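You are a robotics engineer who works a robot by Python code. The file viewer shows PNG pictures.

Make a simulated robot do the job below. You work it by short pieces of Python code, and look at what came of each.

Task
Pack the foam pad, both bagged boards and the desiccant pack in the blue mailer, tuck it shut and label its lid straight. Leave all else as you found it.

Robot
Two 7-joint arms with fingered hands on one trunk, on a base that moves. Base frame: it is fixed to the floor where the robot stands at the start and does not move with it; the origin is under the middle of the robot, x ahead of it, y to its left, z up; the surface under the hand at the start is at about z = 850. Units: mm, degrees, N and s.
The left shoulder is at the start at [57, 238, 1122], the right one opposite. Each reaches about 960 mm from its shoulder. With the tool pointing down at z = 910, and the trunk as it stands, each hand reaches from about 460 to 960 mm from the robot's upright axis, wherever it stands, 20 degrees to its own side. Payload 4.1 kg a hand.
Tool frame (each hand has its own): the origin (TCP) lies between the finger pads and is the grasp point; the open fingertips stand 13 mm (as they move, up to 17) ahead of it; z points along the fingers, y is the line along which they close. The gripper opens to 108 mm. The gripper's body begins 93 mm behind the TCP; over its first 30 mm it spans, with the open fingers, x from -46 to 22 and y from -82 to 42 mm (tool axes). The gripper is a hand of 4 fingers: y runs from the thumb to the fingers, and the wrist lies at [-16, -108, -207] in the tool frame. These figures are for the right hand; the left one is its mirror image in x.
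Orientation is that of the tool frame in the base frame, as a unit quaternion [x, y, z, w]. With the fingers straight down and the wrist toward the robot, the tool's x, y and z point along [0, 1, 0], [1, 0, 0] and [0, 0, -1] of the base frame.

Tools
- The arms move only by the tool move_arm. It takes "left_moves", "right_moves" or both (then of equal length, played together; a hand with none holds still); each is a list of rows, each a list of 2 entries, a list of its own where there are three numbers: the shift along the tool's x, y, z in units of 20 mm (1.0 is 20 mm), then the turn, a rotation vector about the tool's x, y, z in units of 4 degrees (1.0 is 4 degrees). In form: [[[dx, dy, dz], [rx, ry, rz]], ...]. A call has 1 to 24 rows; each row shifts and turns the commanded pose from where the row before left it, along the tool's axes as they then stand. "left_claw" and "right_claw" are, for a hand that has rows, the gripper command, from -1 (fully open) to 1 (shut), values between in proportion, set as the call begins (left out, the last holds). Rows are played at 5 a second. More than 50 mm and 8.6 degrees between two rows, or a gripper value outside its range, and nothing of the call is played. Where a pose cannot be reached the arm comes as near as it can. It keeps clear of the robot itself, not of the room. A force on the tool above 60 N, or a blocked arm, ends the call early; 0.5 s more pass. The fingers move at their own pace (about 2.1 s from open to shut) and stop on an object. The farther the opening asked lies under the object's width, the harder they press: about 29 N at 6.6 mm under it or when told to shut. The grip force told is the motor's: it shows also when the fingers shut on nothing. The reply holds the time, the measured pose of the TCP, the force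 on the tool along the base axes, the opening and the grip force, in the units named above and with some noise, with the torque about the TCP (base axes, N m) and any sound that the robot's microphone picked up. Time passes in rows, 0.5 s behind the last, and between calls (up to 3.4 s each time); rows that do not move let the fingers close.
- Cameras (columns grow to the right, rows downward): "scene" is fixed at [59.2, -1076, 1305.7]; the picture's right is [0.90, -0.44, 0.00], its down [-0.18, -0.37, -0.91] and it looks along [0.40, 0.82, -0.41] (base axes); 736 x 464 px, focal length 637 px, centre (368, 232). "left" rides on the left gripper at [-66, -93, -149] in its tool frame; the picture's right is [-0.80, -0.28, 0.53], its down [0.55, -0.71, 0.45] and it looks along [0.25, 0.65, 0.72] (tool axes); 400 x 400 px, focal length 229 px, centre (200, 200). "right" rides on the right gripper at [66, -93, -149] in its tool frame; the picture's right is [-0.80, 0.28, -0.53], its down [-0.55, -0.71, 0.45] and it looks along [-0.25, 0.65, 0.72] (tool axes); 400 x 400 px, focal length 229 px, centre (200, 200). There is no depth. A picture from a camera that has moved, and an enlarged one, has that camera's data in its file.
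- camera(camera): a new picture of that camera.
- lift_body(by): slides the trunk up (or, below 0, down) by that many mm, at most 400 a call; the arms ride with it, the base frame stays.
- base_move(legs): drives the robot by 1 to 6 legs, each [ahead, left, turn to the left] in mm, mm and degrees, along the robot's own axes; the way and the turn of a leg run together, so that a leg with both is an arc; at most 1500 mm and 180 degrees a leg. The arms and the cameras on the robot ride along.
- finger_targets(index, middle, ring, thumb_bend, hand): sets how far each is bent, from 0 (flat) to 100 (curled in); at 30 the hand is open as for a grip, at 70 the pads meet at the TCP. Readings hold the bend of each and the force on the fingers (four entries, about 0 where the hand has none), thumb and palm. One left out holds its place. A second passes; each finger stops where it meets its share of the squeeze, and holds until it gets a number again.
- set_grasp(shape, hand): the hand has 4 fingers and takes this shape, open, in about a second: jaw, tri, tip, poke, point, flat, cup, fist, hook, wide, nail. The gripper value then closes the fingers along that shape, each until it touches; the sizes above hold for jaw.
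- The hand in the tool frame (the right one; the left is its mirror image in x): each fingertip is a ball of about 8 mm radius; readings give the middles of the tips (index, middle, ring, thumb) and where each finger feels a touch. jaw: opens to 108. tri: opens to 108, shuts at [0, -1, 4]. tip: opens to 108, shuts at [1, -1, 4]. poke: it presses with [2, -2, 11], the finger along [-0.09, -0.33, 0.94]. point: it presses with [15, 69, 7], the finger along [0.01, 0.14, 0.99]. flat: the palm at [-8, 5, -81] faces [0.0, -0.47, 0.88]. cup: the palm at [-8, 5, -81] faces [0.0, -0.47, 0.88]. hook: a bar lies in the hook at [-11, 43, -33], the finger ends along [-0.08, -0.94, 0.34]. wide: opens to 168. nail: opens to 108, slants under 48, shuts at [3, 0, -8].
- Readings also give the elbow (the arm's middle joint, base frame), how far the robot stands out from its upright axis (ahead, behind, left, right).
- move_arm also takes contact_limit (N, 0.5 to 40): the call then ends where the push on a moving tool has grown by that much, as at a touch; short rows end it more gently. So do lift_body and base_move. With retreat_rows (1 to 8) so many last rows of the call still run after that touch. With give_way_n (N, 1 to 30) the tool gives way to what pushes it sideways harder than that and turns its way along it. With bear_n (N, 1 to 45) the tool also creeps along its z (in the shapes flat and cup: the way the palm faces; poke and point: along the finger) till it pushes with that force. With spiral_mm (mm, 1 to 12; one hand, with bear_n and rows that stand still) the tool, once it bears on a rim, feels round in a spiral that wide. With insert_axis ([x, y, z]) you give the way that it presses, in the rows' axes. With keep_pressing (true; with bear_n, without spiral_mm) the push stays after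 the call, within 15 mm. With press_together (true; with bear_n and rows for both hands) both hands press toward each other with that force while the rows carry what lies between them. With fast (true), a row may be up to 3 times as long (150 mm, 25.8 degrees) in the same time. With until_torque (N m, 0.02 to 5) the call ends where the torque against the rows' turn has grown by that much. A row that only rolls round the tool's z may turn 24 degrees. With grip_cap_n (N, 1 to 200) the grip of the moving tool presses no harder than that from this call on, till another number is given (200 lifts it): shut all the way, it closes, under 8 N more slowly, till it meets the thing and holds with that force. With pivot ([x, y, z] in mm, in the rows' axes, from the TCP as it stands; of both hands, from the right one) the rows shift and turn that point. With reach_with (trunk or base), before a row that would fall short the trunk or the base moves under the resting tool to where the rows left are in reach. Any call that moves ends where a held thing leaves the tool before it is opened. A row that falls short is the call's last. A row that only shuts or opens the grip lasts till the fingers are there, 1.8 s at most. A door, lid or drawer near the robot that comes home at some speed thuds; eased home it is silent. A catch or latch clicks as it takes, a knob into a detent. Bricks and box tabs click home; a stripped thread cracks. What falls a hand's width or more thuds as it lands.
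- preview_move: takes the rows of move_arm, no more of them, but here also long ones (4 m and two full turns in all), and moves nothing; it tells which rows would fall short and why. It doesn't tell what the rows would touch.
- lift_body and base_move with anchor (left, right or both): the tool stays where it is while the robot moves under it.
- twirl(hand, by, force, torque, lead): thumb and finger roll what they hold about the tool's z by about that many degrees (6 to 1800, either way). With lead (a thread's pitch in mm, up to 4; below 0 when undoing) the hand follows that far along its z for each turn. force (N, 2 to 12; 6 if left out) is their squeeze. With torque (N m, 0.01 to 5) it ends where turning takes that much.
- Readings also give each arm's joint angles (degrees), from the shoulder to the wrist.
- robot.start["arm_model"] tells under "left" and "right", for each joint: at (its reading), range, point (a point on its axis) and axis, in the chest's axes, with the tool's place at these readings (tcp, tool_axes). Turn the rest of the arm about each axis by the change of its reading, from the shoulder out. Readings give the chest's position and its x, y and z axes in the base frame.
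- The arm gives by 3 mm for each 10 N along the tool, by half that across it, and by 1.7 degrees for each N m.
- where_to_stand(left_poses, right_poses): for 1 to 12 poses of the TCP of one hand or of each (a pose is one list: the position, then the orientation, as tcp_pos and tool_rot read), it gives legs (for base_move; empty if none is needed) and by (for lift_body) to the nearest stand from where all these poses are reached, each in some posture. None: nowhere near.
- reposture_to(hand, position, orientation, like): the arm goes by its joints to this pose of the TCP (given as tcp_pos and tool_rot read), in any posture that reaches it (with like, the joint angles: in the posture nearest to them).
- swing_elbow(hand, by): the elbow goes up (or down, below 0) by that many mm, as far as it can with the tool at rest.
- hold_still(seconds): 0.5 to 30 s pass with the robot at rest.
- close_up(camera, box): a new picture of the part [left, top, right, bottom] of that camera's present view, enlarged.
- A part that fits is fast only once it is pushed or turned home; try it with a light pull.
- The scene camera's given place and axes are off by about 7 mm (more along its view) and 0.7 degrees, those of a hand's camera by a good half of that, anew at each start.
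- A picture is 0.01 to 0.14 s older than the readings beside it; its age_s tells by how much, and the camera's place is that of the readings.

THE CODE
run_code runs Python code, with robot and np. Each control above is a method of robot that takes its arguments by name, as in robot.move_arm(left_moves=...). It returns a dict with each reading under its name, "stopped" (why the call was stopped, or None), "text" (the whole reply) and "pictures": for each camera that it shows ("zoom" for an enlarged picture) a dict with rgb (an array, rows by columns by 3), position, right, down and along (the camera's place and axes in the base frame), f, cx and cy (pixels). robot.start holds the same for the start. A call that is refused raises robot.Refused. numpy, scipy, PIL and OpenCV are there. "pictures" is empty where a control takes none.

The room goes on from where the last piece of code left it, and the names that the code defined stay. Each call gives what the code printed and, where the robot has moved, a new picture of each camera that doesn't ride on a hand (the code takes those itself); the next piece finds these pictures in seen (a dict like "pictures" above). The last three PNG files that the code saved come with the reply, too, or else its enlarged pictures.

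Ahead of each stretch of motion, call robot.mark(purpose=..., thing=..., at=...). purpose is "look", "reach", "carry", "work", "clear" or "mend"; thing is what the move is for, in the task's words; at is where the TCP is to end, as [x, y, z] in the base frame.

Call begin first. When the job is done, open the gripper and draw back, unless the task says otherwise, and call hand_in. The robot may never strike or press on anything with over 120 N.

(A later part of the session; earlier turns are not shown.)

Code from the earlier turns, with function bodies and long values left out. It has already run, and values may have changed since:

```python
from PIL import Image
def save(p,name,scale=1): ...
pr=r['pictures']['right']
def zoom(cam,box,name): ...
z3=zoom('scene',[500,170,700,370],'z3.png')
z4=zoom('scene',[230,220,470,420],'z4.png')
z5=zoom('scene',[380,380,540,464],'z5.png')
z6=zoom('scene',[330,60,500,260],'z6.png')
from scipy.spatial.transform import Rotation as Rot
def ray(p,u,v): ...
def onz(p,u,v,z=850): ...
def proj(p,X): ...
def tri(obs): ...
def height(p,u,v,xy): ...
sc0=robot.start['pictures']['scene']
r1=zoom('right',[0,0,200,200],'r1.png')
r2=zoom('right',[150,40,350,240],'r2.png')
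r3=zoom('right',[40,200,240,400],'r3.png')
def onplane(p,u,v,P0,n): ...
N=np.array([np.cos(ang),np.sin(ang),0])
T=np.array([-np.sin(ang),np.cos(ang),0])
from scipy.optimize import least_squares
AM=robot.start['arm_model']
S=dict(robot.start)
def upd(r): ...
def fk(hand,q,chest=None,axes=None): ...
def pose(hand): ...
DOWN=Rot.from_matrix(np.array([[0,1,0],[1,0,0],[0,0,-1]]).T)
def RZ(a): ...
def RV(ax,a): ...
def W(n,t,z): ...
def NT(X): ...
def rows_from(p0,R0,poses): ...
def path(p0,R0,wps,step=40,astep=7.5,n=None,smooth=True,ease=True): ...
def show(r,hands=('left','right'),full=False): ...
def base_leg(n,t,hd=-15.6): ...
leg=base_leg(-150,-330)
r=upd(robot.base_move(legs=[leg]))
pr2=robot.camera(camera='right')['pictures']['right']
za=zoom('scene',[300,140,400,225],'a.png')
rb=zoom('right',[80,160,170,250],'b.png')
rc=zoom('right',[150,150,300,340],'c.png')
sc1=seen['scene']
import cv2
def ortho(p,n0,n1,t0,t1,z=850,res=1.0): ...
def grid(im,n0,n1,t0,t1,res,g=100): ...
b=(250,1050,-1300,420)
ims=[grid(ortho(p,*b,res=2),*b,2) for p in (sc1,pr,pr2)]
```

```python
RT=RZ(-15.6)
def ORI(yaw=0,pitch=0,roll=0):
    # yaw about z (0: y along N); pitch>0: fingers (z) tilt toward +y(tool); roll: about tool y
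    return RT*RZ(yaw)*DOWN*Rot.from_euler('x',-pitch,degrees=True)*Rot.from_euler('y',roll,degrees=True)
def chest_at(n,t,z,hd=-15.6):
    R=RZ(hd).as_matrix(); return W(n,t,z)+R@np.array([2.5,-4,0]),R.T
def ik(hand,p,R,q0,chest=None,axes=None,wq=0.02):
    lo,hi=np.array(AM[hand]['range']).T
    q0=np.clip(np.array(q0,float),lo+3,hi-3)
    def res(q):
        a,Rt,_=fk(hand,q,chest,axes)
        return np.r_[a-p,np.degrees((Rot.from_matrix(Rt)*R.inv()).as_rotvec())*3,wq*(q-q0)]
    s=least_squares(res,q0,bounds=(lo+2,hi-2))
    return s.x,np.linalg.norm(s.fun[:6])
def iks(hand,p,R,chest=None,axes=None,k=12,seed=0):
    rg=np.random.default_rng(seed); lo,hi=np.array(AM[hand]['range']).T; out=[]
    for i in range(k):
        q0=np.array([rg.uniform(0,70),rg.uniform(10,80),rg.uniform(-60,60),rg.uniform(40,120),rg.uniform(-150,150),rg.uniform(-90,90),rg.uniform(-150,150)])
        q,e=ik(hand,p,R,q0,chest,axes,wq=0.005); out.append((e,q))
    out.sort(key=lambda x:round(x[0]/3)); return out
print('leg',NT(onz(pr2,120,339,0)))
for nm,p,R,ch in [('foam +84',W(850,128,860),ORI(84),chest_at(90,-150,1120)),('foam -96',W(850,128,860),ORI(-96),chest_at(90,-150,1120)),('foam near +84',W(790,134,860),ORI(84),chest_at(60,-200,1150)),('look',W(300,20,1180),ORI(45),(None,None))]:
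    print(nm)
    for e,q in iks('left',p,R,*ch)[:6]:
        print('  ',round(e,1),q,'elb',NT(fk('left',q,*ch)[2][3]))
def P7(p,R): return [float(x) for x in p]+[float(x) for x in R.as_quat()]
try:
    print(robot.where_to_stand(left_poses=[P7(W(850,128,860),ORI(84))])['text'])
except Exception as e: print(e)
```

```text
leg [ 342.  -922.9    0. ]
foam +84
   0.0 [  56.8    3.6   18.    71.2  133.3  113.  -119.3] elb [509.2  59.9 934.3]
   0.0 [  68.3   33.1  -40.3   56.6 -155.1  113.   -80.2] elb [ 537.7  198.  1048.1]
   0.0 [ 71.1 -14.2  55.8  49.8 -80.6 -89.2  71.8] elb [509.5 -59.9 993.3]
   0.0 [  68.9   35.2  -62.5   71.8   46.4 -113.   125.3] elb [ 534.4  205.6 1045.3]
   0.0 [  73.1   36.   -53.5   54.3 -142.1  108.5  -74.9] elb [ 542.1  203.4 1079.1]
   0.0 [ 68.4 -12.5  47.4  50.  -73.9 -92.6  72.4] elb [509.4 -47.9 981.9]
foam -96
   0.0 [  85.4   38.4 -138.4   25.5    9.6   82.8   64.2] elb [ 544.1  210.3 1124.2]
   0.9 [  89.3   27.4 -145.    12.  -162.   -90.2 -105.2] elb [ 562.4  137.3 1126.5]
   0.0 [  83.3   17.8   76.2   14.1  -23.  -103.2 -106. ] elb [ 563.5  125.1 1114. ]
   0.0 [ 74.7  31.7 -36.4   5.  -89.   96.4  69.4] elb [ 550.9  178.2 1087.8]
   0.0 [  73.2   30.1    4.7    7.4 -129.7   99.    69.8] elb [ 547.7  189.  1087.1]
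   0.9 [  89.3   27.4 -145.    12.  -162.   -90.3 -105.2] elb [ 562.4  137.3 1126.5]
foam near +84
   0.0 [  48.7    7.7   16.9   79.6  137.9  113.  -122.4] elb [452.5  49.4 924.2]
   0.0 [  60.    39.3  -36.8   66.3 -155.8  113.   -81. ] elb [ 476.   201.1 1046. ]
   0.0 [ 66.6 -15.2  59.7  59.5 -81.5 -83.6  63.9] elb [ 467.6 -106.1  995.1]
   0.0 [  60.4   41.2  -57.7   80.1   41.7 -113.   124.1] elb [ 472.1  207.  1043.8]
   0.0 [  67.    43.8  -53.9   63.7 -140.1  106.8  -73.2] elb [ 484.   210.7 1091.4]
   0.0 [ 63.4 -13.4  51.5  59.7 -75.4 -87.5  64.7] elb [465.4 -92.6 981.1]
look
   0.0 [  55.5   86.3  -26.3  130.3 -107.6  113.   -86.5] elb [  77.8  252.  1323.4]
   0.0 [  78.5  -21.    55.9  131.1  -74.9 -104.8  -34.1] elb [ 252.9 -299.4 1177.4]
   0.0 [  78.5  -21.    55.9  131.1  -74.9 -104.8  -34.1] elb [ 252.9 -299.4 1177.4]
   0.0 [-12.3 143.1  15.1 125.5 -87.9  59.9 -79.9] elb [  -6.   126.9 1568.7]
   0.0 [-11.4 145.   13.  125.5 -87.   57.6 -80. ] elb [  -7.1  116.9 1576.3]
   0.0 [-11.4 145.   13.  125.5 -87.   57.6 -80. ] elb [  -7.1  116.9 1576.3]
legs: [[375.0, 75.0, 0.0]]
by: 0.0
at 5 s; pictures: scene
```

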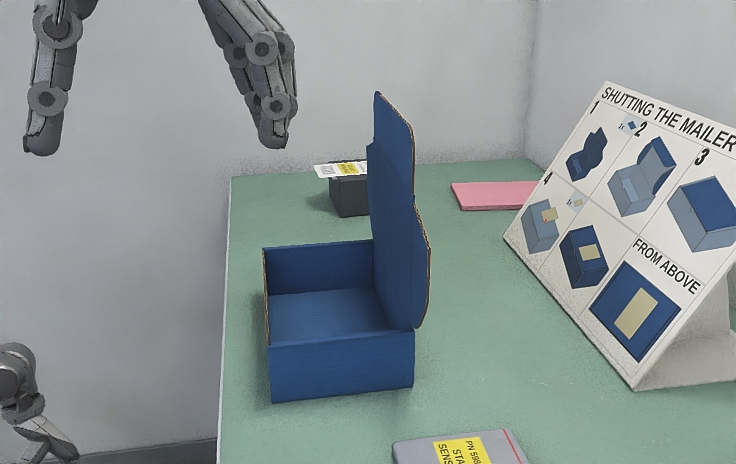

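```python
q0=np.array(S['left_joint angles'])
for p,R in [(W(270,0,1120),ORI(0,20)),(W(250,50,1150),ORI(0,30)),(W(260,40,1100),ORI(0,40))]:
    q1,e=ik('left',p,R,[20,50,-10,115,-95,60,-80]); print('target',NT(p),q1,e)
    a=np.array(S['left_tcp_pos'])
    for s in np.linspace(0,1,11):
        x,Rm,pts=fk('left',q0+(q1-q0)*s); d=(p-a)/np.linalg.norm(p-a)
        print('  ',NT(x),'elb',NT(pts[3]),'wr',NT(pts[5]),'off',round(np.linalg.norm(np.cross(x-a,d))))
```

```text
target [ 270.   -0. 1120.] [ -64.   101.6   66.9  142.  -127.1   48.3 -110.9] 11.391210637410802
   [ -53.2 -139.2  467.9] elb [-289.8  -80.9  942.3] wr [-80.9 -37.1 676.8] off 2
   [-26.1  80.  510.9] elb [-310.3  -17.4  965.8] wr [-80.3  85.3 738.6] off 205
   [ 26.1 257.6 625.9] elb [-323.3   43.3  999.7] wr [-68.1 179.2 825.4] off 356
   [ 99.4 359.3 785.7] elb [-327.7   99.5 1042. ] wr [-45.  238.3 924.8] off 423
   [179.1 370.7 949.5] elb [-322.4  149.6 1090.6] wr [ -14.3  261.5 1023.9] off 400
   [ 244.8  305.2 1077.3] elb [-307.   192.3 1143.2] wr [  19.1  253.3 1111.8] off 309
   [ 280.7  200.2 1146.3] elb [-281.8  226.5 1197.1] wr [  50.2  221.6 1181.8] off 191
   [ 284.8  100.1 1159.2] elb [-247.3  251.5 1249.9] wr [  75.4  176.  1231.5] off 91
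   [ 271.6   35.8 1139.9] elb [-204.6  266.7 1299.2] wr [  93.3  125.1 1262.6] off 33
   [ 263.1   10.9 1119.4] elb [-155.2  272.3 1343. ] wr [ 104.3   74.8 1279.2] off 13
   [ 274.7    3.6 1121.5] elb [-101.   268.2 1379.5] wr [ 109.8   27.8 1286. ] off 5
target [ 250.   50. 1150.] [ -46.5   74.4   56.9  142.  -118.3   44.9 -141. ] 10.969346253029949
   [ -53.2 -139.2  467.9] elb [-289.8  -80.9  942.3] wr [-80.9 -37.1 676.8] off 2
   [ -3.2  43.  504.1] elb [-299.5  -33.6  954.6] wr [-62.9  59.5 729.9] off 166
   [ 60.1 199.  599.9] elb [-305.8   12.7  972.4] wr [-42.5 136.8 801. ] off 290
   [129.9 300.7 741.8] elb [-308.4   57.   995.1] wr [-20.8 190.7 883.3] off 351
   [195.3 330.7 901.4] elb [-307.1   98.8 1022.3] wr [  0.6 219.6 969.1] off 337
   [ 244.3  291.9 1043.1] elb [-301.8  137.2 1053.4] wr [  20.   225.2 1051.1] off 262
   [ 269.5  208.7 1138.1] elb [-292.5  171.7 1087.6] wr [  35.9  211.8 1123.3] off 156
   [ 271.9  118.9 1176.2] elb [-279.2  201.9 1124.2] wr [  47.4  185.3 1182.2] off 59
   [ 261.2   56.7 1170.6] elb [-262.1  227.1 1162.5] wr [  54.6  151.7 1226.8] off 2
   [ 251.4   38.2 1151.5] elb [-241.4  247.2 1201.6] wr [  58.3  116.3 1258.5] off 12
   [ 253.    55.1 1150.9] elb [-217.6  262.  1240.8] wr [  59.6   82.4 1280.1] off 5
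target [ 260.   40. 1100.] [ -30.2   43.7   39.6  142.  -122.9   43.1 -170. ] 15.05794861783275
   [ -53.2 -139.2  467.9] elb [-289.8  -80.9  942.3] wr [-80.9 -37.1 676.8] off 2
   [ 20.6  -1.5 499.2] elb [-288.5  -52.8  944.4] wr [-44.3  26.1 722.5] off 128
   [100.6 121.  579. ] elb [-286.1  -24.9  948.2] wr [-12.1  77.5 779.6] off 228
   [176.3 205.9 701.5] elb [-282.8    2.7  953.9] wr [ 14.4 114.9 844.1] off 277
   [236.1 236.8 846. ] elb [-278.5   29.6  961.3] wr [ 34.4 137.4 911.2] off 265
   [272.3 211.7 981.9] elb [-273.3   55.8  970.4] wr [ 47.6 146.1 976.4] off 201
   [ 284.7  147.3 1080. ] elb [-267.4   81.1  981.2] wr [  54.8  143.  1035.7] off 110
   [ 280.5   73.9 1125.6] elb [-260.7  105.3  993.7] wr [  57.   131.5 1086.4] off 26
   [ 271.    22.9 1125.7] elb [-253.4  128.3 1007.7] wr [  55.8  115.1 1127.6] off 23
   [ 264.8   14.1 1105.7] elb [-245.5  150.  1023.2] wr [  52.6   97.2 1159.8] off 27
   [ 263.6   47.2 1097.6] elb [-237.2  170.3 1040. ] wr [  48.7   80.2 1184.7] off 8
at 5 s; pictures: none, as the robot has not moved
```

```python
def simj(hand,q0,q1,k=11):
    a=fk(hand,q0)[0]; p=fk(hand,q1)[0]; d=(p-a)/np.linalg.norm(p-a)
    for s in np.linspace(0,1,k):
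        x,Rm,pts=fk(hand,q0+(q1-q0)*s)
        print('  ',NT(x),'elb',NT(pts[3]),'wr',NT(pts[5]),'off',round(np.linalg.norm(np.cross(x-a,d))))
for q1 in ([-25,25,0,135,-70,25,-70],[-10,30,-5,135,-80,40,-70],[5,35,-10,130,-85,60,-70]):
    q1=np.array(q1,float); x,Rm,pts=fk('left',q1); print('q1',q1,'axes NT y',NT(Rm[:,1]).round(2),'z',NT(Rm[:,2]).round(2))
    simj('left',q0,q1)
```

```text
q1 [-25.  25.   0. 135. -70.  25. -70.] axes NT y [ 0.5 -0.6 -0.6] z [ 0.6 -0.3  0.8]
   [ -53.2 -139.2  467.9] elb [-289.8  -80.9  942.3] wr [-80.9 -37.1 676.8] off 0
   [ 19.  -76.9 491.1] elb [-284.5  -66.7  940.3] wr [-42.4 -13.2 707.9] off 83
   [ 93.1 -21.7 534.8] elb [-278.7  -52.5  938.7] wr [ -7.6   6.2 744.3] off 155
   [164.1  22.2 598.2] elb [-272.6  -38.4  937.7] wr [ 22.7  20.8 784.9] off 211
   [226.8  51.1 678.7] elb [-266.1  -24.4  937.1] wr [ 47.8  30.4 828.3] off 246
   [276.2  62.4 771.4] elb [-259.3  -10.6  937. ] wr [ 67.1  35.2 873.3] off 256
   [308.6  55.  869.3] elb [-252.2    3.2  937.5] wr [ 80.5  35.4 918.4] off 241
   [322.1  29.9 964.7] elb [-244.8   16.7  938.5] wr [ 88.   31.4 962.4] off 202
   [ 317.   -10.  1049.6] elb [-237.2   30.1  940. ] wr [  89.8   23.8 1004. ] off 144
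   [ 295.9  -60.  1117.2] elb [-229.4   43.3  942. ] wr [  86.5   13.3 1042.2] off 74
   [ 263.3 -114.2 1163.1] elb [-221.3   56.3  944.6] wr [  78.7    0.6 1076.1] off 0
q1 [-10.  30.  -5. 135. -80.  40. -70.] axes NT y [ 0.5 -0.5 -0.7] z [ 0.2 -0.7  0.7]
   [ -53.2 -139.2  467.9] elb [-289.8  -80.9  942.3] wr [-80.9 -37.1 676.8] off 0
   [ 43.7 -74.2 495.4] elb [-275.7  -62.2  935.8] wr [-26.7 -12.8 710.1] off 107
   [141.6 -22.2 551.2] elb [-260.6  -43.7  930.5] wr [ 22.2   5.1 750.8] off 199
   [231.1  11.7 633. ] elb [-244.6  -25.5  926.4] wr [ 64.3  16.6 797.2] off 268
   [303.5  24.  734.4] elb [-227.8   -7.6  923.6] wr [ 98.4  21.9 847.4] off 307
   [351.8  13.9 846. ] elb [-210.4    9.8  922.1] wr [123.8  21.5 899.1] off 310
   [372.2 -17.  956.1] elb [-192.5   26.9  922.1] wr [140.4  16.2 950.3] off 281
   [ 365.2  -63.8 1052.9] elb [-174.1   43.4  923.4] wr [148.6   6.9 999.1] off 224
   [ 335.7 -119.8 1126.6] elb [-155.5   59.5  926.2] wr [ 149.    -5.3 1043.8] off 150
   [ 292.  -176.9 1171.3] elb [-136.7   75.   930.4] wr [ 142.9  -19.4 1083. ] off 71
   [ 244.1 -227.4 1186.1] elb [-118.    89.9  936.1] wr [ 131.7  -34.2 1116.2] off 0
q1 [  5.  35. -10. 130. -85.  60. -70.] axes NT y [ 0.4 -0.4 -0.8] z [-0.1 -0.9  0.4]
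   [ -53.2 -139.2  467.9] elb [-289.8  -80.9  942.3] wr [-80.9 -37.1 676.8] off 0
   [ 66.4 -72.4 498.2] elb [-266.8  -57.8  931.6] wr [-13.4 -12.3 710. ] off 127
   [184.9 -25.4 565.4] elb [-241.9  -35.2  923.3] wr [ 47.8   4.6 752.8] off 234
   [288.2  -3.8 663.9] elb [-215.4  -13.3  917.4] wr [100.7  13.7 803. ] off 309
   [363.7  -9.8 782.5] elb [-187.7    7.9  914.3] wr [143.5  15.7 858. ] off 341
   [403.4 -41.2 905.7] elb [-159.2   28.1  914. ] wr [175.4  11.6 915. ] off 329
   [ 406.   -91.7 1016.7] elb [-130.    47.5  916.6] wr [196.4   2.4 971.3] off 279
   [ 377.1 -152.1 1101.1] elb [-100.7   65.8  922.1] wr [ 207.1  -10.4 1024.5] off 205
   [ 328.5 -211.3 1149.9] elb [-71.6  83.  930.5] wr [ 208.8  -25.5 1072.5] off 122
   [ 275.  -259.4 1162.1] elb [-43.   99.2 941.8] wr [ 203.4  -41.6 1114.2] off 49
   [ 230.5 -288.6 1144.3] elb [-15.3 114.3 955.8] wr [ 192.8  -57.5 1148.9] off 0
at 5 s; pictures: none, as the robot has not moved
```

```python
from scipy.optimize import minimize
pT,RTg=W(400,20,1150),ORI(-15,15)
q1,e=ik('left',pT,RTg,[30,55,-10,110,70,-80,30]); print(q1,e,NT(fk('left',q1)[2][3]))
def qpath(qm,s): return (1-s)**2*q0+2*s*(1-s)*qm+s*s*q1
def clear_cost(q):
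    x,Rm,pts=fk('left',q); c=0
    for P,rad in [(x,120),(pts[5],90),(pts[3],100)]:
        n,t,z=NT(P); d=np.hypot(max(290-n,0),max(z-850,0)); c+=max(rad+15-d,0)**2+max(t+rad+30-375,0)**2
    return c,x
lo,hi=np.array(AM['left']['range']).T
def cost(qm):
    c=0;xs=[]
    for s in np.linspace(0,1,15):
        q=qpath(qm,s);a,x=clear_cost(q);c+=a+50*np.sum(np.maximum(q-(hi-8),0)**2+np.maximum(lo+8-q,0)**2);xs.append(x)
    return c+np.linalg.norm(np.diff(xs,axis=0),axis=1).sum()+0.02*np.sum((qm-(q0+q1)/2)**2)
o=minimize(cost,(q0+q1)/2+np.array([-30,10,0,30,0,0,0]),method='BFGS',options=dict(maxiter=40)); qm=o.x; print(qm,o.fun)
wps=[]
for s in np.linspace(0,1,11)[1:]:
    x,Rm,pts=fk('left',qpath(qm,s)); wps.append((x,Rot.from_matrix(Rm)))
    print(NT(x),'elb',NT(pts[3]),'wr',NT(pts[5]),qpath(qm,s))
p0,R0=pose('left'); ps=path(p0,R0,wps,step=47,astep=8); rrL=rows_from(p0,R0,ps); print(len(rrL))
print(robot.preview_move(left_moves=rrL[:24])['text'])
```

```text
[ 16.4  60.9   6.  137.7  56.5 -82.   31.6] 0.006078305905545047 [  34.3  230.  1105.3]
[ -32.4   55.1   16.   130.1  151.  -116.2   30.5] 1354.8393952717313
[-21.7 -90.7 528.9] elb [-286.6  -15.7  950.8] wr [-48.9  51.1 713.2] [-34.9  15.6  -7.8  92.4  49.5 -52.4  27.6]
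[ 25.  -64.5 613.7] elb [-271.9   42.4  963. ] wr [  0.6 112.  765.6] [-32.8  24.   -3.1 100.6  67.8 -64.7  28.3]
[ 64.9 -49.8 704.3] elb [-248.    92.5  977.5] wr [ 57.2 148.4 828.8] [-29.8  31.7   0.8 107.9  81.7 -74.7  28.9]
[ 93.4 -40.2 785.4] elb [-216.8  134.1  993.1] wr [112.4 164.3 898. ] [-25.9  38.4   3.9 114.5  91.2 -82.5  29.4]
[117.2 -31.4 849.7] elb [-180.6  167.6 1009.4] wr [161.1 165.1 969.4] [-21.1  44.3   6.2 120.3  96.3 -88.1  29.9]
[146.1 -21.6 898.1] elb [-140.9  193.3 1026.4] wr [ 200.8  155.8 1040.8] [-15.4  49.4   7.7 125.4  97.1 -91.4  30.3]
[188.4 -10.6 938. ] elb [ -98.9  211.9 1044. ] wr [ 230.7  140.5 1111.8] [ -8.8  53.6   8.5 129.6  93.5 -92.4  30.7]
[248.6   1.1 982. ] elb [ -55.5  223.9 1062.6] wr [ 250.3  121.8 1182.6] [ -1.3  56.9   8.4 133.1  85.5 -91.2  31.1]
[ 324.    12.2 1046.8] elb [ -11.1  229.9 1082.7] wr [ 257.9  100.5 1253.3] [  7.1  59.3   7.6 135.8  73.2 -87.7  31.4]
[ 400.   20. 1150.] elb [  34.3  230.  1105.3] wr [ 251.4   76.5 1321.9] [ 16.4  60.9   6.  137.7  56.5 -82.   31.6]
22
every row is in reach
left fingertips at the last pose, as now bent (base frame): [[437.0, -127.0, 1163.0], [448.0, -111.0, 1164.0], [456.0, -95.0, 1167.0], [344.0, -53.0, 1134.0]]
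at 5 s; pictures: scene
```

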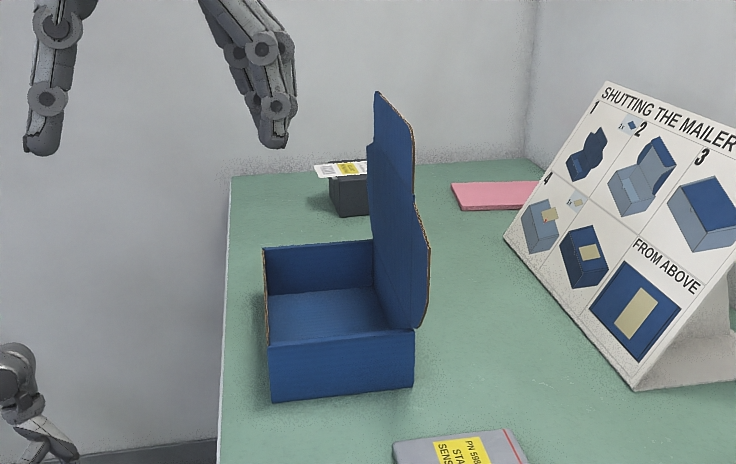

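```python
p0r,R0r=pose('right')
psr=path(p0r,R0r,[(W(330,-740,1230),ORI(-45,12))],n=len(rrL)); rrR=rows_from(p0r,R0r,psr)
pv=robot.preview_move(left_moves=rrL,right_moves=rrR)['text']; print(pv)
if 'every row is in reach' in pv:
    robot.mark(purpose='reach',thing='foam pad',at=[float(x) for x in pT])
    r=upd(robot.move_arm(left_moves=rrL,right_moves=rrR)); show(r)
    pl3=robot.camera(camera='left')['pictures']['left']; save(pl3,'left.png',2)
    pr3=robot.camera(camera='right')['pictures']['right']; save(pr3,'right.png',2)
```

```text
every row is in reach
left fingertips at the last pose, as now bent (base frame): [[437.0, -127.0, 1163.0], [448.0, -111.0, 1164.0], [456.0, -95.0, 1167.0], [344.0, -53.0, 1134.0]]
right fingertips at the last pose, as now bent (base frame): [[156.0, -847.0, 1240.0], [140.0, -856.0, 1240.0], [124.0, -865.0, 1244.0], [84.0, -751.0, 1217.0]]
t 10.8 stopped: None
  > left joints allow a turn about the tool's z of: [220.0, -110.0]
  > right joints allow a turn about the tool's z of: [280.0, -60.0]
left NT [ 399.6   19.6 1148.7] F(nt) [-0.3  0.6 -0.4] w 107.8 gf 0.0 ff [0.0, 0.0, 0.0, 0.0, 0.0, 0.0] q [15.3, 64.7, 5.1, 138.6, 57.3, -78.8, 34.0] elb [  21.5  244.7 1122.5]
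right NT [ 327.5 -735.8 1231.7] F(nt) [ 0.6 -0.8  0.3] w 107.6 gf 0.1 ff [0.0, 0.1, 0.0, 0.1, 0.0, 0.1] q [67.3, 93.5, -35.6, 129.3, -113.6, 108.8, -92.1] elb [  42.7 -931.4 1369.4]
at 11 s; pictures: scene, left.png, right.png
```

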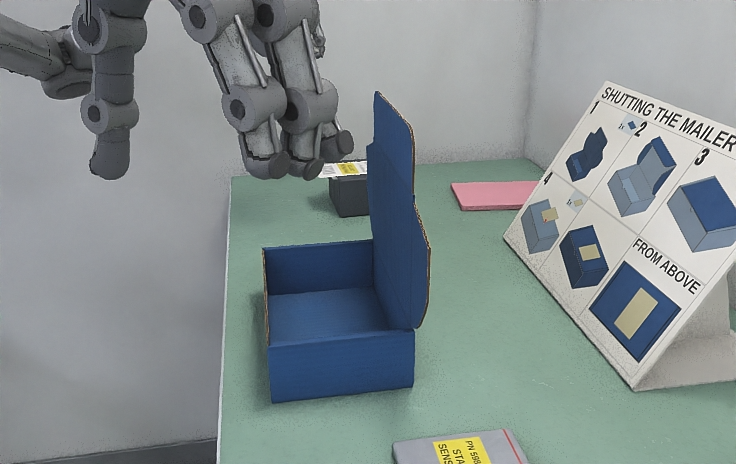

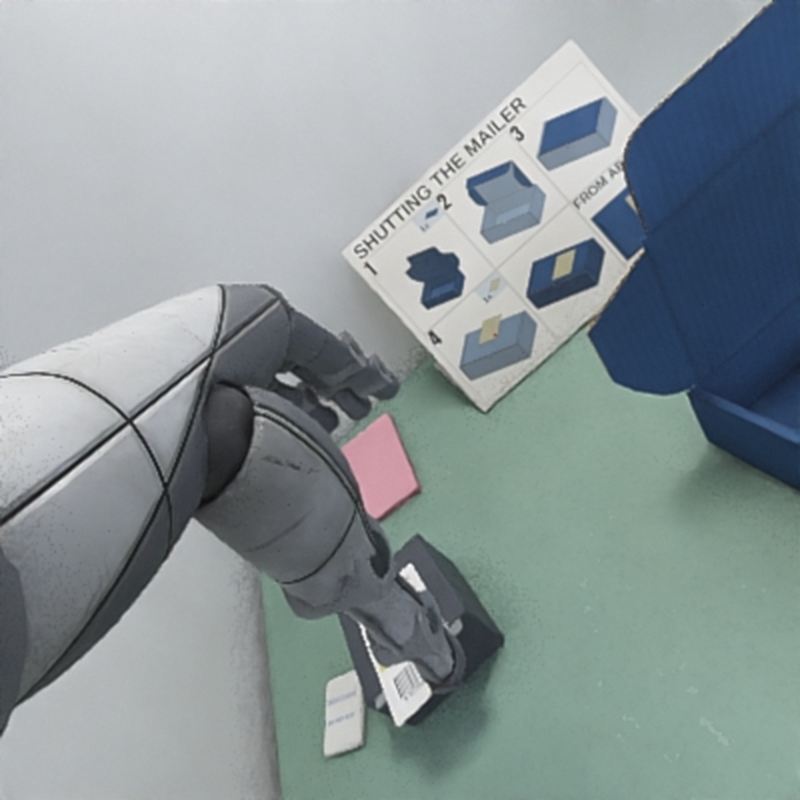

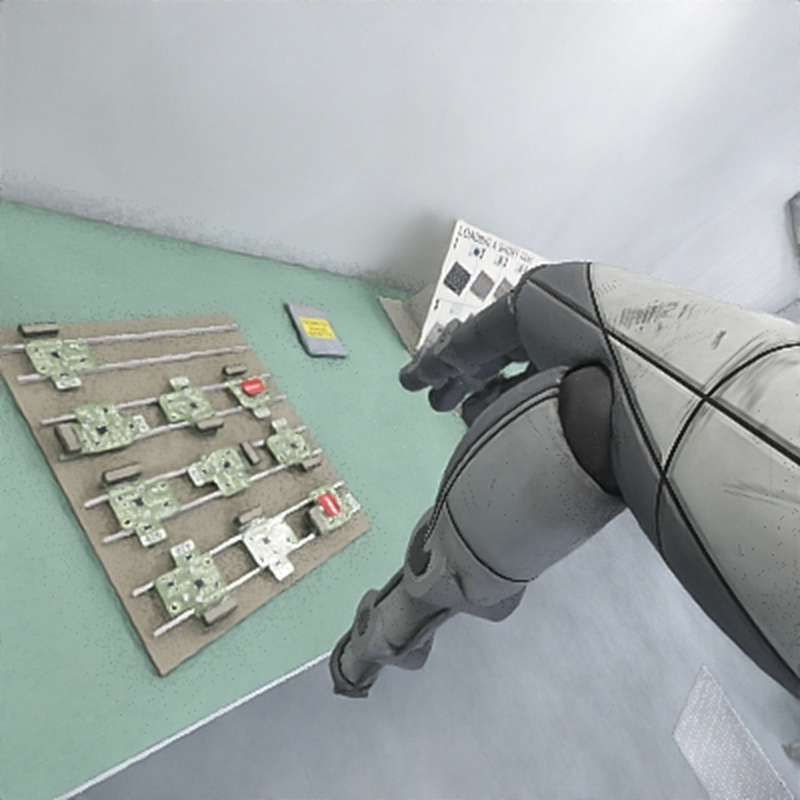

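```python
lz1=zoom('left',[150,255,270,390],'a.png'); save(lz1,'a.png',2)
rz1=zoom('right',[125,135,195,195],'b.png'); save(rz1,'b.png',2)
lz2=zoom('left',[260,60,400,260],'c.png'); save(lz2,'c.png',2)
sc3=seen['scene']; S3=dict(S)
print([NT(onz(pl3,u/2,v/2,858)) for u,v in [(328,677),(355,670),(362,747),(325,757)]])
print([NT(onz(pr3,u/2,v/2,862)) for u,v in [(285,304),(320,308),(347,354),(310,353)]])
print([NT(onz(pl3,u/2,v/2,850)) for u,v in [(262,600),(282,795),(504,644),(413,726),(487,413),(421,491),(387,414),(378,520)]])
```

```text
[array([594.8, 275.2, 858. ]), array([577.7, 240. , 858. ]), array([507.8, 255.2, 858. ]), array([525.6, 298.7, 858. ])]
[array([  846.2, -1083.8,   862. ]), array([  849.1, -1165. ,   862. ]), array([  731.9, -1172.9,   862. ]), array([  729.4, -1086.9,   862. ])]
[array([785.3, 363.5, 850. ]), array([531.3, 364.4, 850. ]), array([495.1,  86.8, 850. ]), array([494.7, 201.8, 850. ]), array([752.8, -66.2, 850. ]), array([726.2,  72.8, 850. ]), array([930.1,  48.2, 850. ]), array([741.9, 146. , 850. ])]
at 11 s; pictures: a.png, b.png, c.png
```

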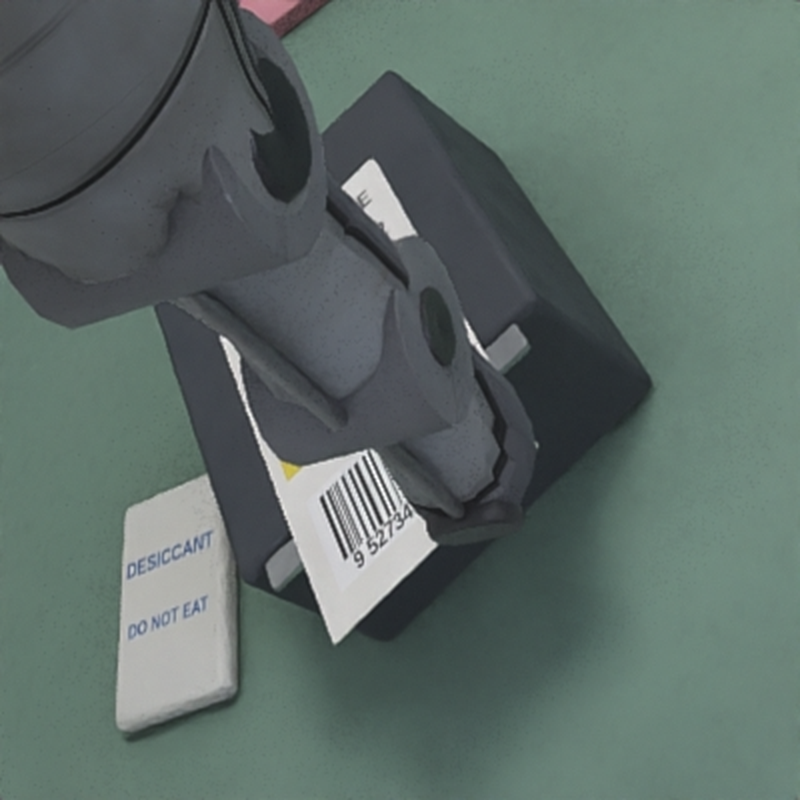

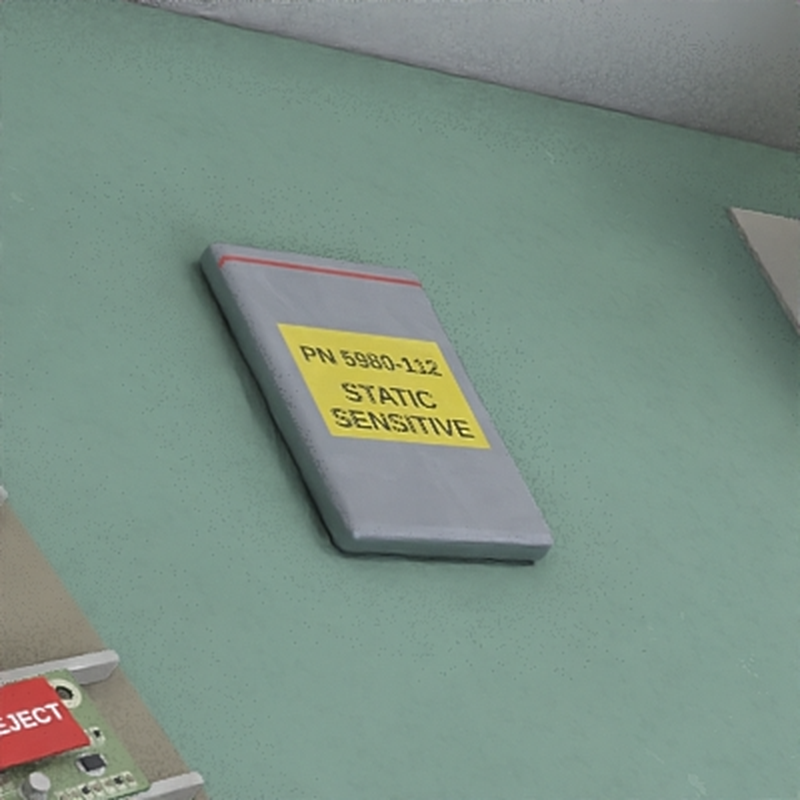

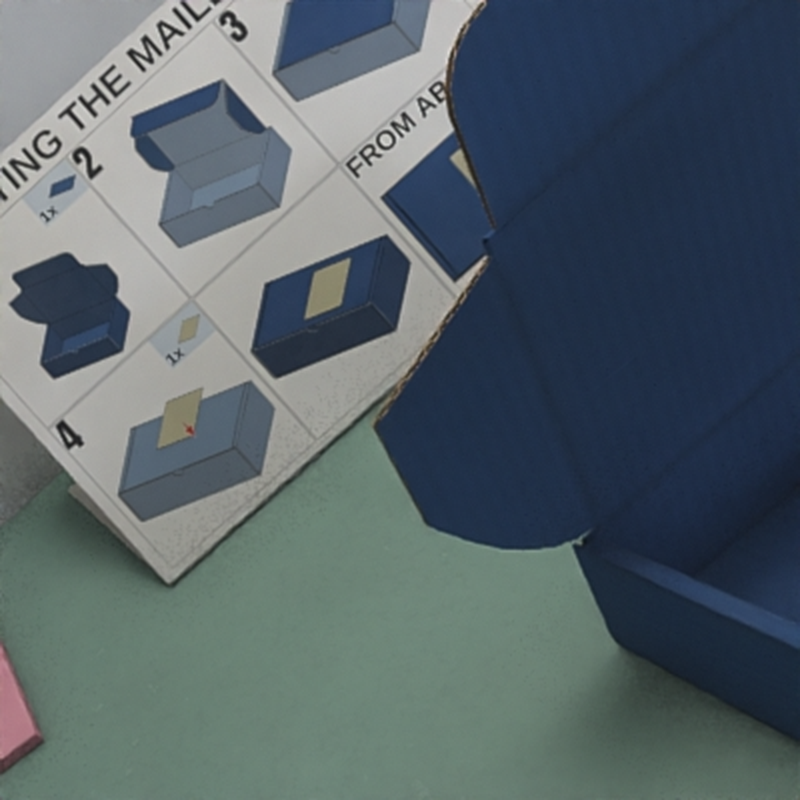

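```python
zb=zoom('scene',[340,80,480,260],'a.png')
zc=zoom('scene',[340,210,480,345],'b.png')
im=Image.fromarray(pr2['rgb'].astype(np.uint8)).crop((0,0,150,240)).resize((750,1200),Image.BICUBIC); im.save('c.png')
print(zb['f'],zc['f'])
```

```text
1643.1 2190.8
at 11 s; pictures: a.png, b.png, c.png
```

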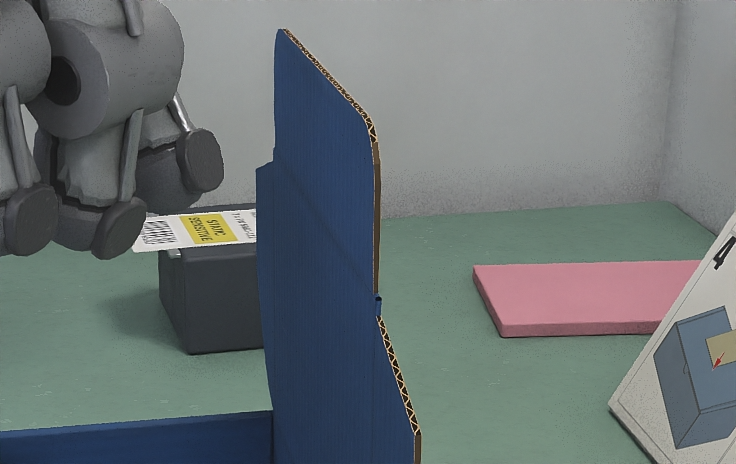

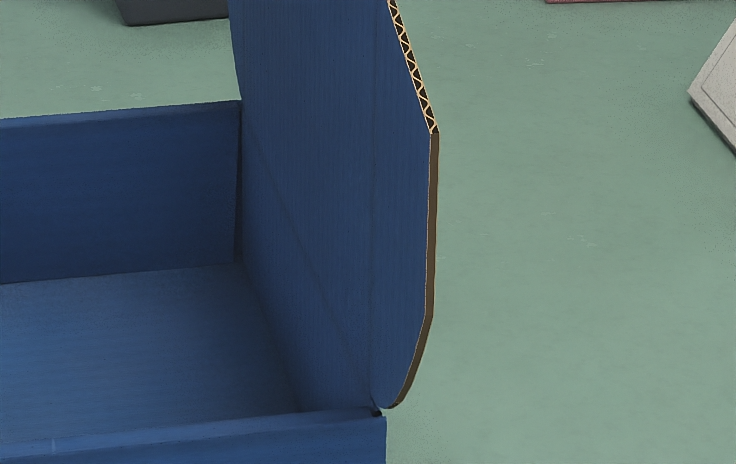

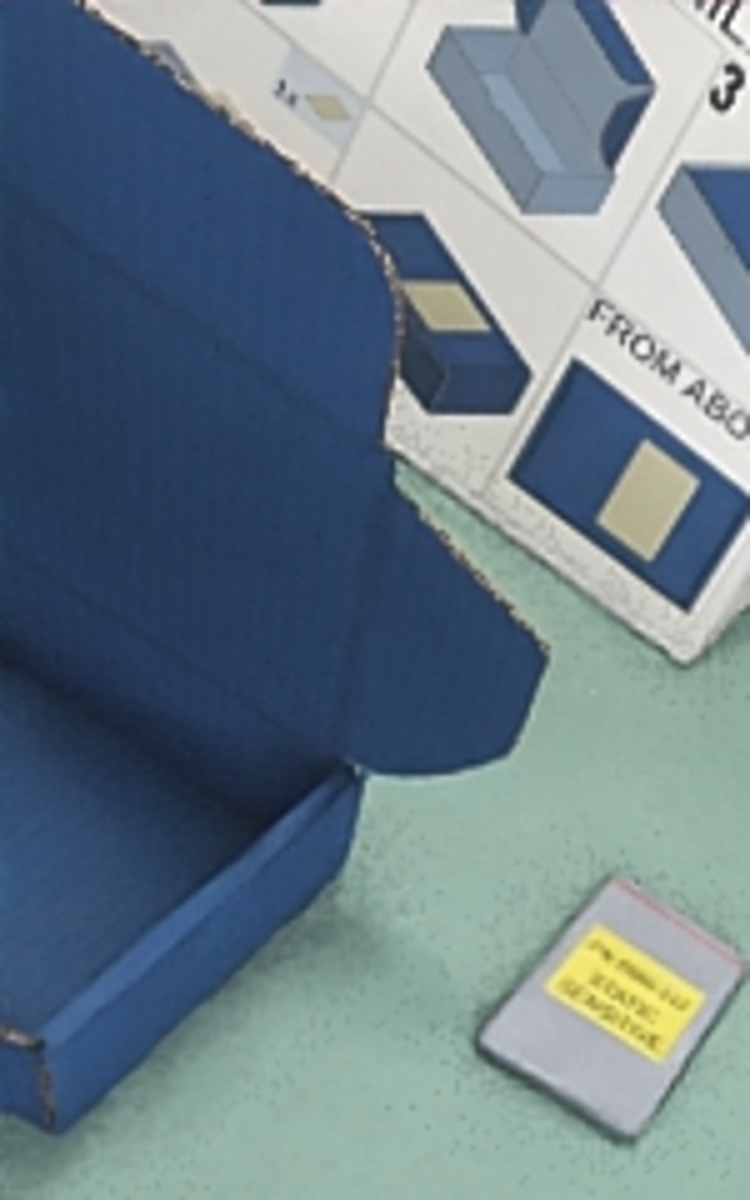

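```python
CAL={'s':np.zeros(6),'l':np.zeros(6),'r':np.zeros(6)}
def cor(p,cam,c=None):
    c=CAL[cam] if c is None else c
    M=np.array([p['right'],p['down'],p['along']],float).T
    M2=M@Rot.from_rotvec(np.radians(c[3:])).as_matrix()
    q=dict(p); q['position']=np.array(p['position'],float)+M@c[:3]; q['right'],q['down'],q['along']=M2.T
    return q
OBS={ # name: (z or None, [(cam,pic,u,v)])
'cardBL':(850,[('s',zb,609,409),('r',r2,42,258),('l',lz2,170/2,586/2)]),
'cardTL':(None,[('s',sc0,606,81),('r',r2,268,29),('l',pl3,342/2,253/2)]),
'cardTR':(None,[('l',pl3,571/2,39/2),('r',pr2,395/2,77/2)]),
'cardBR':(850,[('s',z3,456,472),('r',pr2,688/5,667/5)]),
'foamNR':(None,[('s',zb,501,324),('r',r1,231,245)]),
'foamNRb':(850,[('s',zb,502,338),('r',r1,231,252),('l',lz2,45/2,741/2)]),
'foamNL':(None,[('s',zb,473,266),('r',r1,156,147)]),
'foamFR':(None,[('r',r1,358,215),('l',pl3,387/2,414/2)]),
'dispNRb':(850,[('s',za,313,423),('l',lz1,653/2,384/2)]),
'labNL':(None,[('s',za,167,139),('l',lz1,335/2,644/2)]),
'dispFRt':(None,[('r',r1,109,220),('l',lz1,390/2,70/2)]),
'dispFRb':(850,[('r',r1,104,283),('l',lz1,503/2,158/2)]),
'b1y1':(None,[('s',z5,243,363),('r',rb,256/2,333/2)]),
'b1y2':(None,[('s',z5,457,338),('r',rb,350/2,219/2)]),
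'boxFRb':(850,[('s',z4,187,425),('r',pr2,54/5,1135/5)]),
'boxFRt':(None,[('s',z4,177,292),('r',pr2,42/5,1048/5)]),
'boxBRt':(None,[('s',zc,386,417),('r',pr2,363/5,775/5)]),
'boxBRb':(850,[('s',z4,515,387),('r',pr2,347/5,868/5)]),
'wingRtip':(None,[('s',zc,430,134),('r',pr2,547/5,657/5)]),
'wingRlow':(None,[('s',zc,425,317),('r',pr2,512/5,752/5)]),
'lidRtop':(None,[('s',zb,378,298),('r',pr2,390/5,452/5)]),
'wingLtip':(None,[('s',zb,256,169),('r',r3,234,56),('l',lz2,378/2,427/2)]),
'wingLlow':(None,[('r',r3,187,97),('l',lz2,427/2,524/2)]),
'lidLtop':(None,[('s',zb,274,149),('l',lz2,488/2,237/2)]),
'hingeL':(None,[('r',r3,213,193),('l',lz2,582/2,541/2)]),
'fromTL':(None,[('s',z3,477,210),('r',pr2,575/5,357/5),('l',lz2,445/2,135/2)]) if False else (None,[('s',z3,477,210),('r',pr2,575/5,357/5)]),
'fromBL':(None,[('s',z3,394,323),('r',pr2,510/5,478/5),('l',lz2,458/2,282/2)]),
}
del OBS['cardBR']
def tipsw(St,h): return np.array(St[h+'_tcp_pos'])+Rot.from_quat(St[h+'_tool_rot']).apply(St[h+'_fingertips'])
FIX=[]
def ba(verbose=True):
    names=list(OBS); X0=np.array([tri([(cor(p,c),u,v) for c,p,u,v in OBS[k][1]])[0] if len(OBS[k][1])>1 else onz(cor(OBS[k][1][0][1],OBS[k][1][0][0]),*OBS[k][1][0][2:]) for k in names])
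    def res(x,det=False):
        C=dict(zip('slr',x[:18].reshape(3,6))); zt=x[18]; X=x[19:].reshape(-1,3); out=[];D={}
        for k,P in zip(names,X):
            z,ob=OBS[k]; D[k]=[]
            for c,p,u,v in ob:
                q=cor(p,c,C[c]); dist=np.linalg.norm(P-q['position'])
                e=(proj(q,P)-[u,v])/q['f']*dist; sg=np.hypot(0.8,0.6*dist/q['f']); out+=list(e/sg); D[k].append(e)
            if z: out.append((P[2]-zt-(z-850))/0.8)
        for c,p,u,v,P,sg in FIX:
            q=cor(p,c,C[c]); dist=np.linalg.norm(P-q['position']); e=(proj(q,P)-[u,v])/q['f']*dist; out+=list(e/sg); D['fix%d'%len(D)]=[e]
        out+=list(C['s']/[5,5,8,.5,.5,.5])+list(C['l']/[2.5,2.5,4,.3,.3,.3])+list(C['r']/[2.5,2.5,4,.3,.3,.3])+[(zt-ZT0)/ZTS]
        return D if det else np.array(out)
    s=least_squares(res,np.r_[np.concatenate([CAL[c] for c in 'slr']),850,X0.ravel()],loss='soft_l1')
    for c,v in zip('slr',s.x[:18].reshape(3,6)): CAL[c]=v
    PT=dict(zip(names,s.x[19:].reshape(-1,3))); D=res(s.x,True)
    if verbose:
        print({k:list(np.round(v,2)) for k,v in CAL.items()},'zt',s.x[18])
        for k in D: print(k,NT(PT[k]) if k in PT else '',np.array(D[k]).ravel())
    return PT
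ZT0,ZTS=850,3
PT=ba()
print(proj(cor(zb,'s'),tipsw(S3,'right')),proj(cor(sc3,'s'),tipsw(S3,'right')),proj(cor(z6,'s'),tipsw(robot.start,'right')))
```

```text
{'s': [np.float64(1.56), np.float64(-5.22), np.float64(11.18), np.float64(0.66), np.float64(0.07), np.float64(0.56)], 'l': [np.float64(-0.63), np.float64(-0.93), np.float64(-4.68), np.float64(0.35), np.float64(-0.16), np.float64(0.1)], 'r': [np.float64(-0.35), np.float64(1.23), np.float64(4.91), np.float64(-0.02), np.float64(0.03), np.float64(-0.04)]} zt 849.2177167620055
cardBL [762.2 -67.7 849.3] [ 0.3 -0.1 -0.4 -0.5  1.3 -0. ]
cardTL [ 911.2  -71.2 1113. ] [ 0.  -0.5 -0.   0.3 -0.5  0.3]
cardTR [ 895.8 -490.1 1114.3] [-0.3 -0.2 -0.2  0.2]
foamNR [732.2  72.9 858.2] [-0.4  0.3  0.4 -0.4]
foamNRb [733.1  70.7 848.9] [-0.1 -0.6  0.1  0.3 -0.1 -0.1]
foamNL [750.8 199.9 858.6] [-0.2  0.2  0.2 -0.2]
foamFR [932.4  46.6 856.8] [-0.1  0.2 -0.7 -0.5]
dispNRb [499.6  83.9 849.5] [0.4 0.1 0.2 0.4]
labNL [462.5 179.1 923.7] [-0.2  0.1 -0.1 -0.1]
dispFRt [604.9  87.3 923.4] [ 0.1 -0.2  0.3  0.1]
dispFRb [606.1  87.3 849.2] [-0.2  1.2 -1.2 -0.2]
b1y1 [ 501.1 -535.5  860.5] [ 0.1 -0.1 -0.   0.1]
b1y2 [ 548.6 -536.8  860. ] [-0.2  0.2  0.1 -0.3]
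boxFRb [ 347.5 -429.3  849. ] [ 0.  -0.4  0.4  0.7]
boxFRt [ 348.5 -429.   923.7] [ 0.3 -0.2 -0.2  1. ]
boxBRt [ 508.4 -431.6  922.4] [-0.3  0.3  0.6 -2.3]
boxBRb [ 507.6 -433.4  849.3] [ 0.   0.2 -0.4 -0.4]
wingRtip [ 504.4 -484.6 1047.5] [-0.3  0.3  0.5 -1.1]
wingRlow [ 505.1 -484.3  990. ] [ 0.1 -0.1 -0.2  0.4]
lidRtop [ 507.5 -418.7 1077.5] [ 0.3 -0.4 -0.6  1.3]
wingLtip [ 511.2 -132.8 1048.5] [-0.1  0.2 -0.2  0.2 -0.5 -0.4]
wingLlow [ 509.9 -131.7  994.7] [-0.  -0.8  0.8 -0. ]
lidLtop [ 509.3 -197.5 1078.1] [ 0.3 -0.4  0.4  0.3]
hingeL [ 509.5 -186.3  924.7] [ 0.1  0.3 -0.3  0.1]
fromTL [ 803.4 -352.9  941.4] [-0.1  0.2  0.8 -1.2]
fromBL [ 763.7 -352.8  874.6] [ 0.   0.  -0.5  0.5 -0.2 -0.2]
[[ 146.4  149.6]
 [  63.4  182.8]
 [ -34.3  178.4]
 [-419.3  199.3]] [[324.  138.1]
 [291.8 150.9]
 [253.9 149.2]
 [104.6 157.3]] [[351.7 173.5]
 [367.1 181.5]
 [383.2 180.5]
 [181.4 202.4]]
at 11 s; pictures: none, as the robot has not moved
```

```python
NR,NL,FR=[NT(PT[k]) for k in('foamNR','foamNL','foamFR')]
u=(FR-NR)[:2]; u/=np.linalg.norm(u); yawF=np.degrees(np.arctan2(u[1],u[0])); gc=(NR+NL)[:2]/2+u*38
print(yawF,gc,np.linalg.norm(NL-NR),np.linalg.norm(FR-NR))
def basent():
    x,y,h=S['robot x, y, heading']; return NT([x,y,0])[:2],h
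print(basent())
qL=np.array(S['left_joint angles'])
for bn,bt in [(110,-220),(90,-160),(120,-260)]:
    ch=chest_at(bn,bt,1268); q=qL.copy(); print('base',bn,bt)
    for z in (1080,960,862):
        q,e=ik('left',W(*gc,z),ORI(yawF-90),[50,50,0,60,80,-90,-100] if z==1080 else q,*ch)
        pts=fk('left',q,*ch)[2]; print('  ',z,q,round(e,1),'elb',NT(pts[3]),'wr',NT(pts[5]))
```

```text
-7.486206568423287 [779.2 131.5] 128.39450075010163 201.88857406480093
(array([-155.4, -334.9]), -16.0)
base 110 -220
   1080 [  53.4   45.4  -10.    74.6   91.7 -112.7  -64.7] 0.0 elb [ 490.   234.9 1159. ] wr [ 809.4  236.7 1287. ]
   960 [  46.    41.9  -13.6   70.9   86.  -104.4  -74.6] 0.0 elb [ 470.6  226.3 1107.8] wr [ 809.4  236.7 1167. ]
   862 [ 43.4  37.7 -17.3  61.2  81.7 -97.1 -84.8] 0.0 elb [ 466.9  205.9 1079.7] wr [ 809.4  236.7 1069. ]
base 90 -160
   1080 [  56.3   40.   -12.    74.4   88.6 -110.6  -61.1] 0.0 elb [ 492.2  260.3 1155.8] wr [ 809.4  236.7 1287. ]
   960 [  48.8   36.7  -15.6   70.5   83.  -102.4  -70.8] 0.0 elb [ 471.6  252.4 1103.9] wr [ 809.4  236.7 1167. ]
   862 [ 46.1  32.8 -19.1  60.7  79.2 -95.  -81. ] 0.0 elb [ 465.5  233.  1076.8] wr [ 809.4  236.7 1069. ]
base 120 -260
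   1080 [  52.6   49.6  -10.6   72.6   94.3 -113.   -68.5] 0.0 elb [ 486.7  216.4 1169.5] wr [ 809.4  236.7 1287. ]
   960 [  45.3   45.7  -14.1   68.8   88.7 -104.7  -78.3] 0.0 elb [ 470.1  206.8 1118.6] wr [ 809.4  236.7 1167. ]
   862 [ 43.1  41.1 -17.8  58.8  84.2 -97.7 -88.7] 0.0 elb [ 469.9  184.7 1089.8] wr [ 809.4  236.7 1069. ]
at 11 s; pictures: none, as the robot has not moved
```

```python
def L(x): return [float(v) for v in x]
def mv(left=None,right=None,step=40,astep=7.5,n=None,smooth=True,ease=True,check=True,dry=False,hold=0,quiet=False,start=None,**kw):
    rows={}; 
    st={h:(start[h] if start and h in start else pose(h)) for h in('left','right')}
    W_={h:w for h,w in(('left',left),('right',right)) if w is not None}
    m=n or max(len(path(*st[h],w,step,astep,None,smooth,ease)) for h,w in W_.items())
    for it in range(3):
        ps={h:path(*st[h],w,step,astep,m,smooth,ease) for h,w in W_.items()}
        m2=max(len(v) for v in ps.values())
        if all(len(v)==m2 for v in ps.values()): break
        m=m2
    for h in ps: rows[h+'_moves']=rows_from(*st[h],ps[h])+[[[0,0,0],[0,0,0]]]*hold
    k=len(next(iter(rows.values())))
    if k>24: raise Exception('too many rows %d'%k)
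    if check or dry:
        pv=robot.preview_move(**rows)['text']
        if dry: print(k,'rows',pv); return
        if 'every row is in reach' not in pv: raise Exception(pv)
    r=upd(robot.move_arm(**rows,**kw))
    if not quiet: show(r,hands=tuple(W_))
    return r
def pic(cam,name=None,scale=2):
    p=robot.camera(camera=cam)['pictures'][cam]
    if name: save(p,name,scale if cam!='scene' else 1)
    return p
bn,bh=basent(); dB=np.array([110,-220])-bn
robot.mark(purpose='reach',thing='foam pad',at=L(W(*gc,1000)))
r=upd(robot.set_grasp(shape='wide',hand='left')); print(S['left_fingertips'],S['left_grip_width'],S['left_bend'])
r=mv(left=[(W(gc[0]-dB[0],gc[1]-dB[1],1000),ORI(yawF-90-0.4))],left_claw=-0.72)
print(S['left_fingertips'],S['left_grip_width'],S['left_bend'])
pl4=pic('left','left.png')
```

```text
[[-8.5, 88.7, -17.4], [10.0, 89.1, -18.1], [27.6, 90.5, -19.7], [10.0, -89.6, -14.6]] 166.2 [13.0, 15.0, 12.0, 0.0]
t 14.9 stopped: None
  > left joints allow a turn about the tool's z of: [110.0, -150.0]
left NT [ 514.4   15.4 1003.7] F(nt) [0.2 0.7 0.9] w 145.1 gf 0.0 ff [0.0, 0.0, 0.0, 0.0, 0.0, 0.0] q [49.4, 50.7, -22.7, 75.6, 98.1, -99.8, -69.9] elb [ 203.9  144.7 1153.1]
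[[-9.2, 80.3, -8.7], [10.0, 80.2, -7.3], [28.6, 80.8, -11.5], [9.7, -80.7, -8.0]] 145.1 [20.0, 21.0, 19.0, 0.0]
at 15 s; pictures: scene, left.png
```

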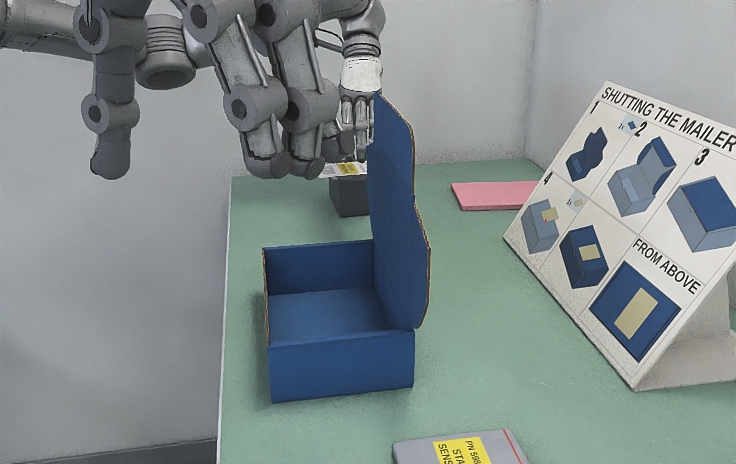

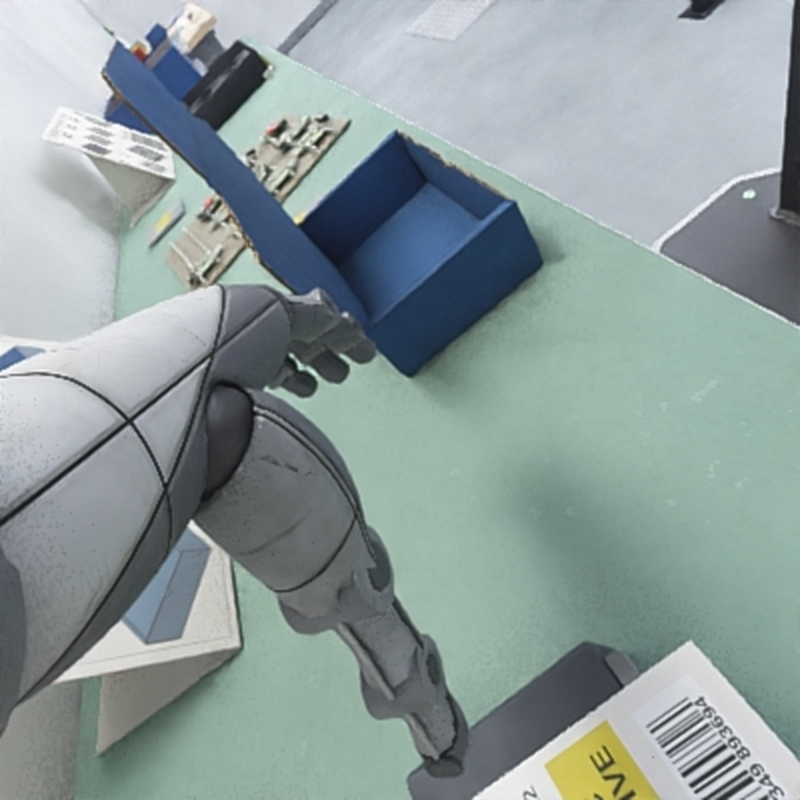

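```python
lz4a=zoom('left',[140,55,290,205],'a.png'); save(lz4a,'a.png',2)
lz4b=zoom('left',[260,290,400,400],'b.png'); save(lz4b,'b.png',2)
leg=base_leg(110,-220); print(leg)
r=upd(robot.base_move(legs=[leg])); show(r); print(basent())
pl5=pic('left','left.png')
```

```text
[264.9551708997582, 115.84193501927535, 0.40000000000000036]
t 17.6 stopped: None
left NT [ 782.1  139.5 1002.3] F(nt) [-1.2 -0.9 -0.2] w 145.1 gf 0.0 ff [0.1, 0.0, 0.0, 0.0, 0.0, 0.0] q [49.4, 50.7, -22.6, 75.6, 98.1, -99.7, -69.9] elb [ 469.5  268.4 1151.7]
right NT [ 604.6 -614.5 1229.7] F(nt) [0.3 0.3 0.3] w 107.6 gf 0.0 ff [0.1, 0.1, 0.0, 0.1, 0.0, 0.0] q [67.4, 93.5, -35.6, 129.4, -113.4, 108.8, -92.1] elb [ 321.6 -813.3 1368.3]
(array([ 119.1, -221.3]), -15.4)
at 18 s; pictures: scene, a.png, b.png, left.png
```

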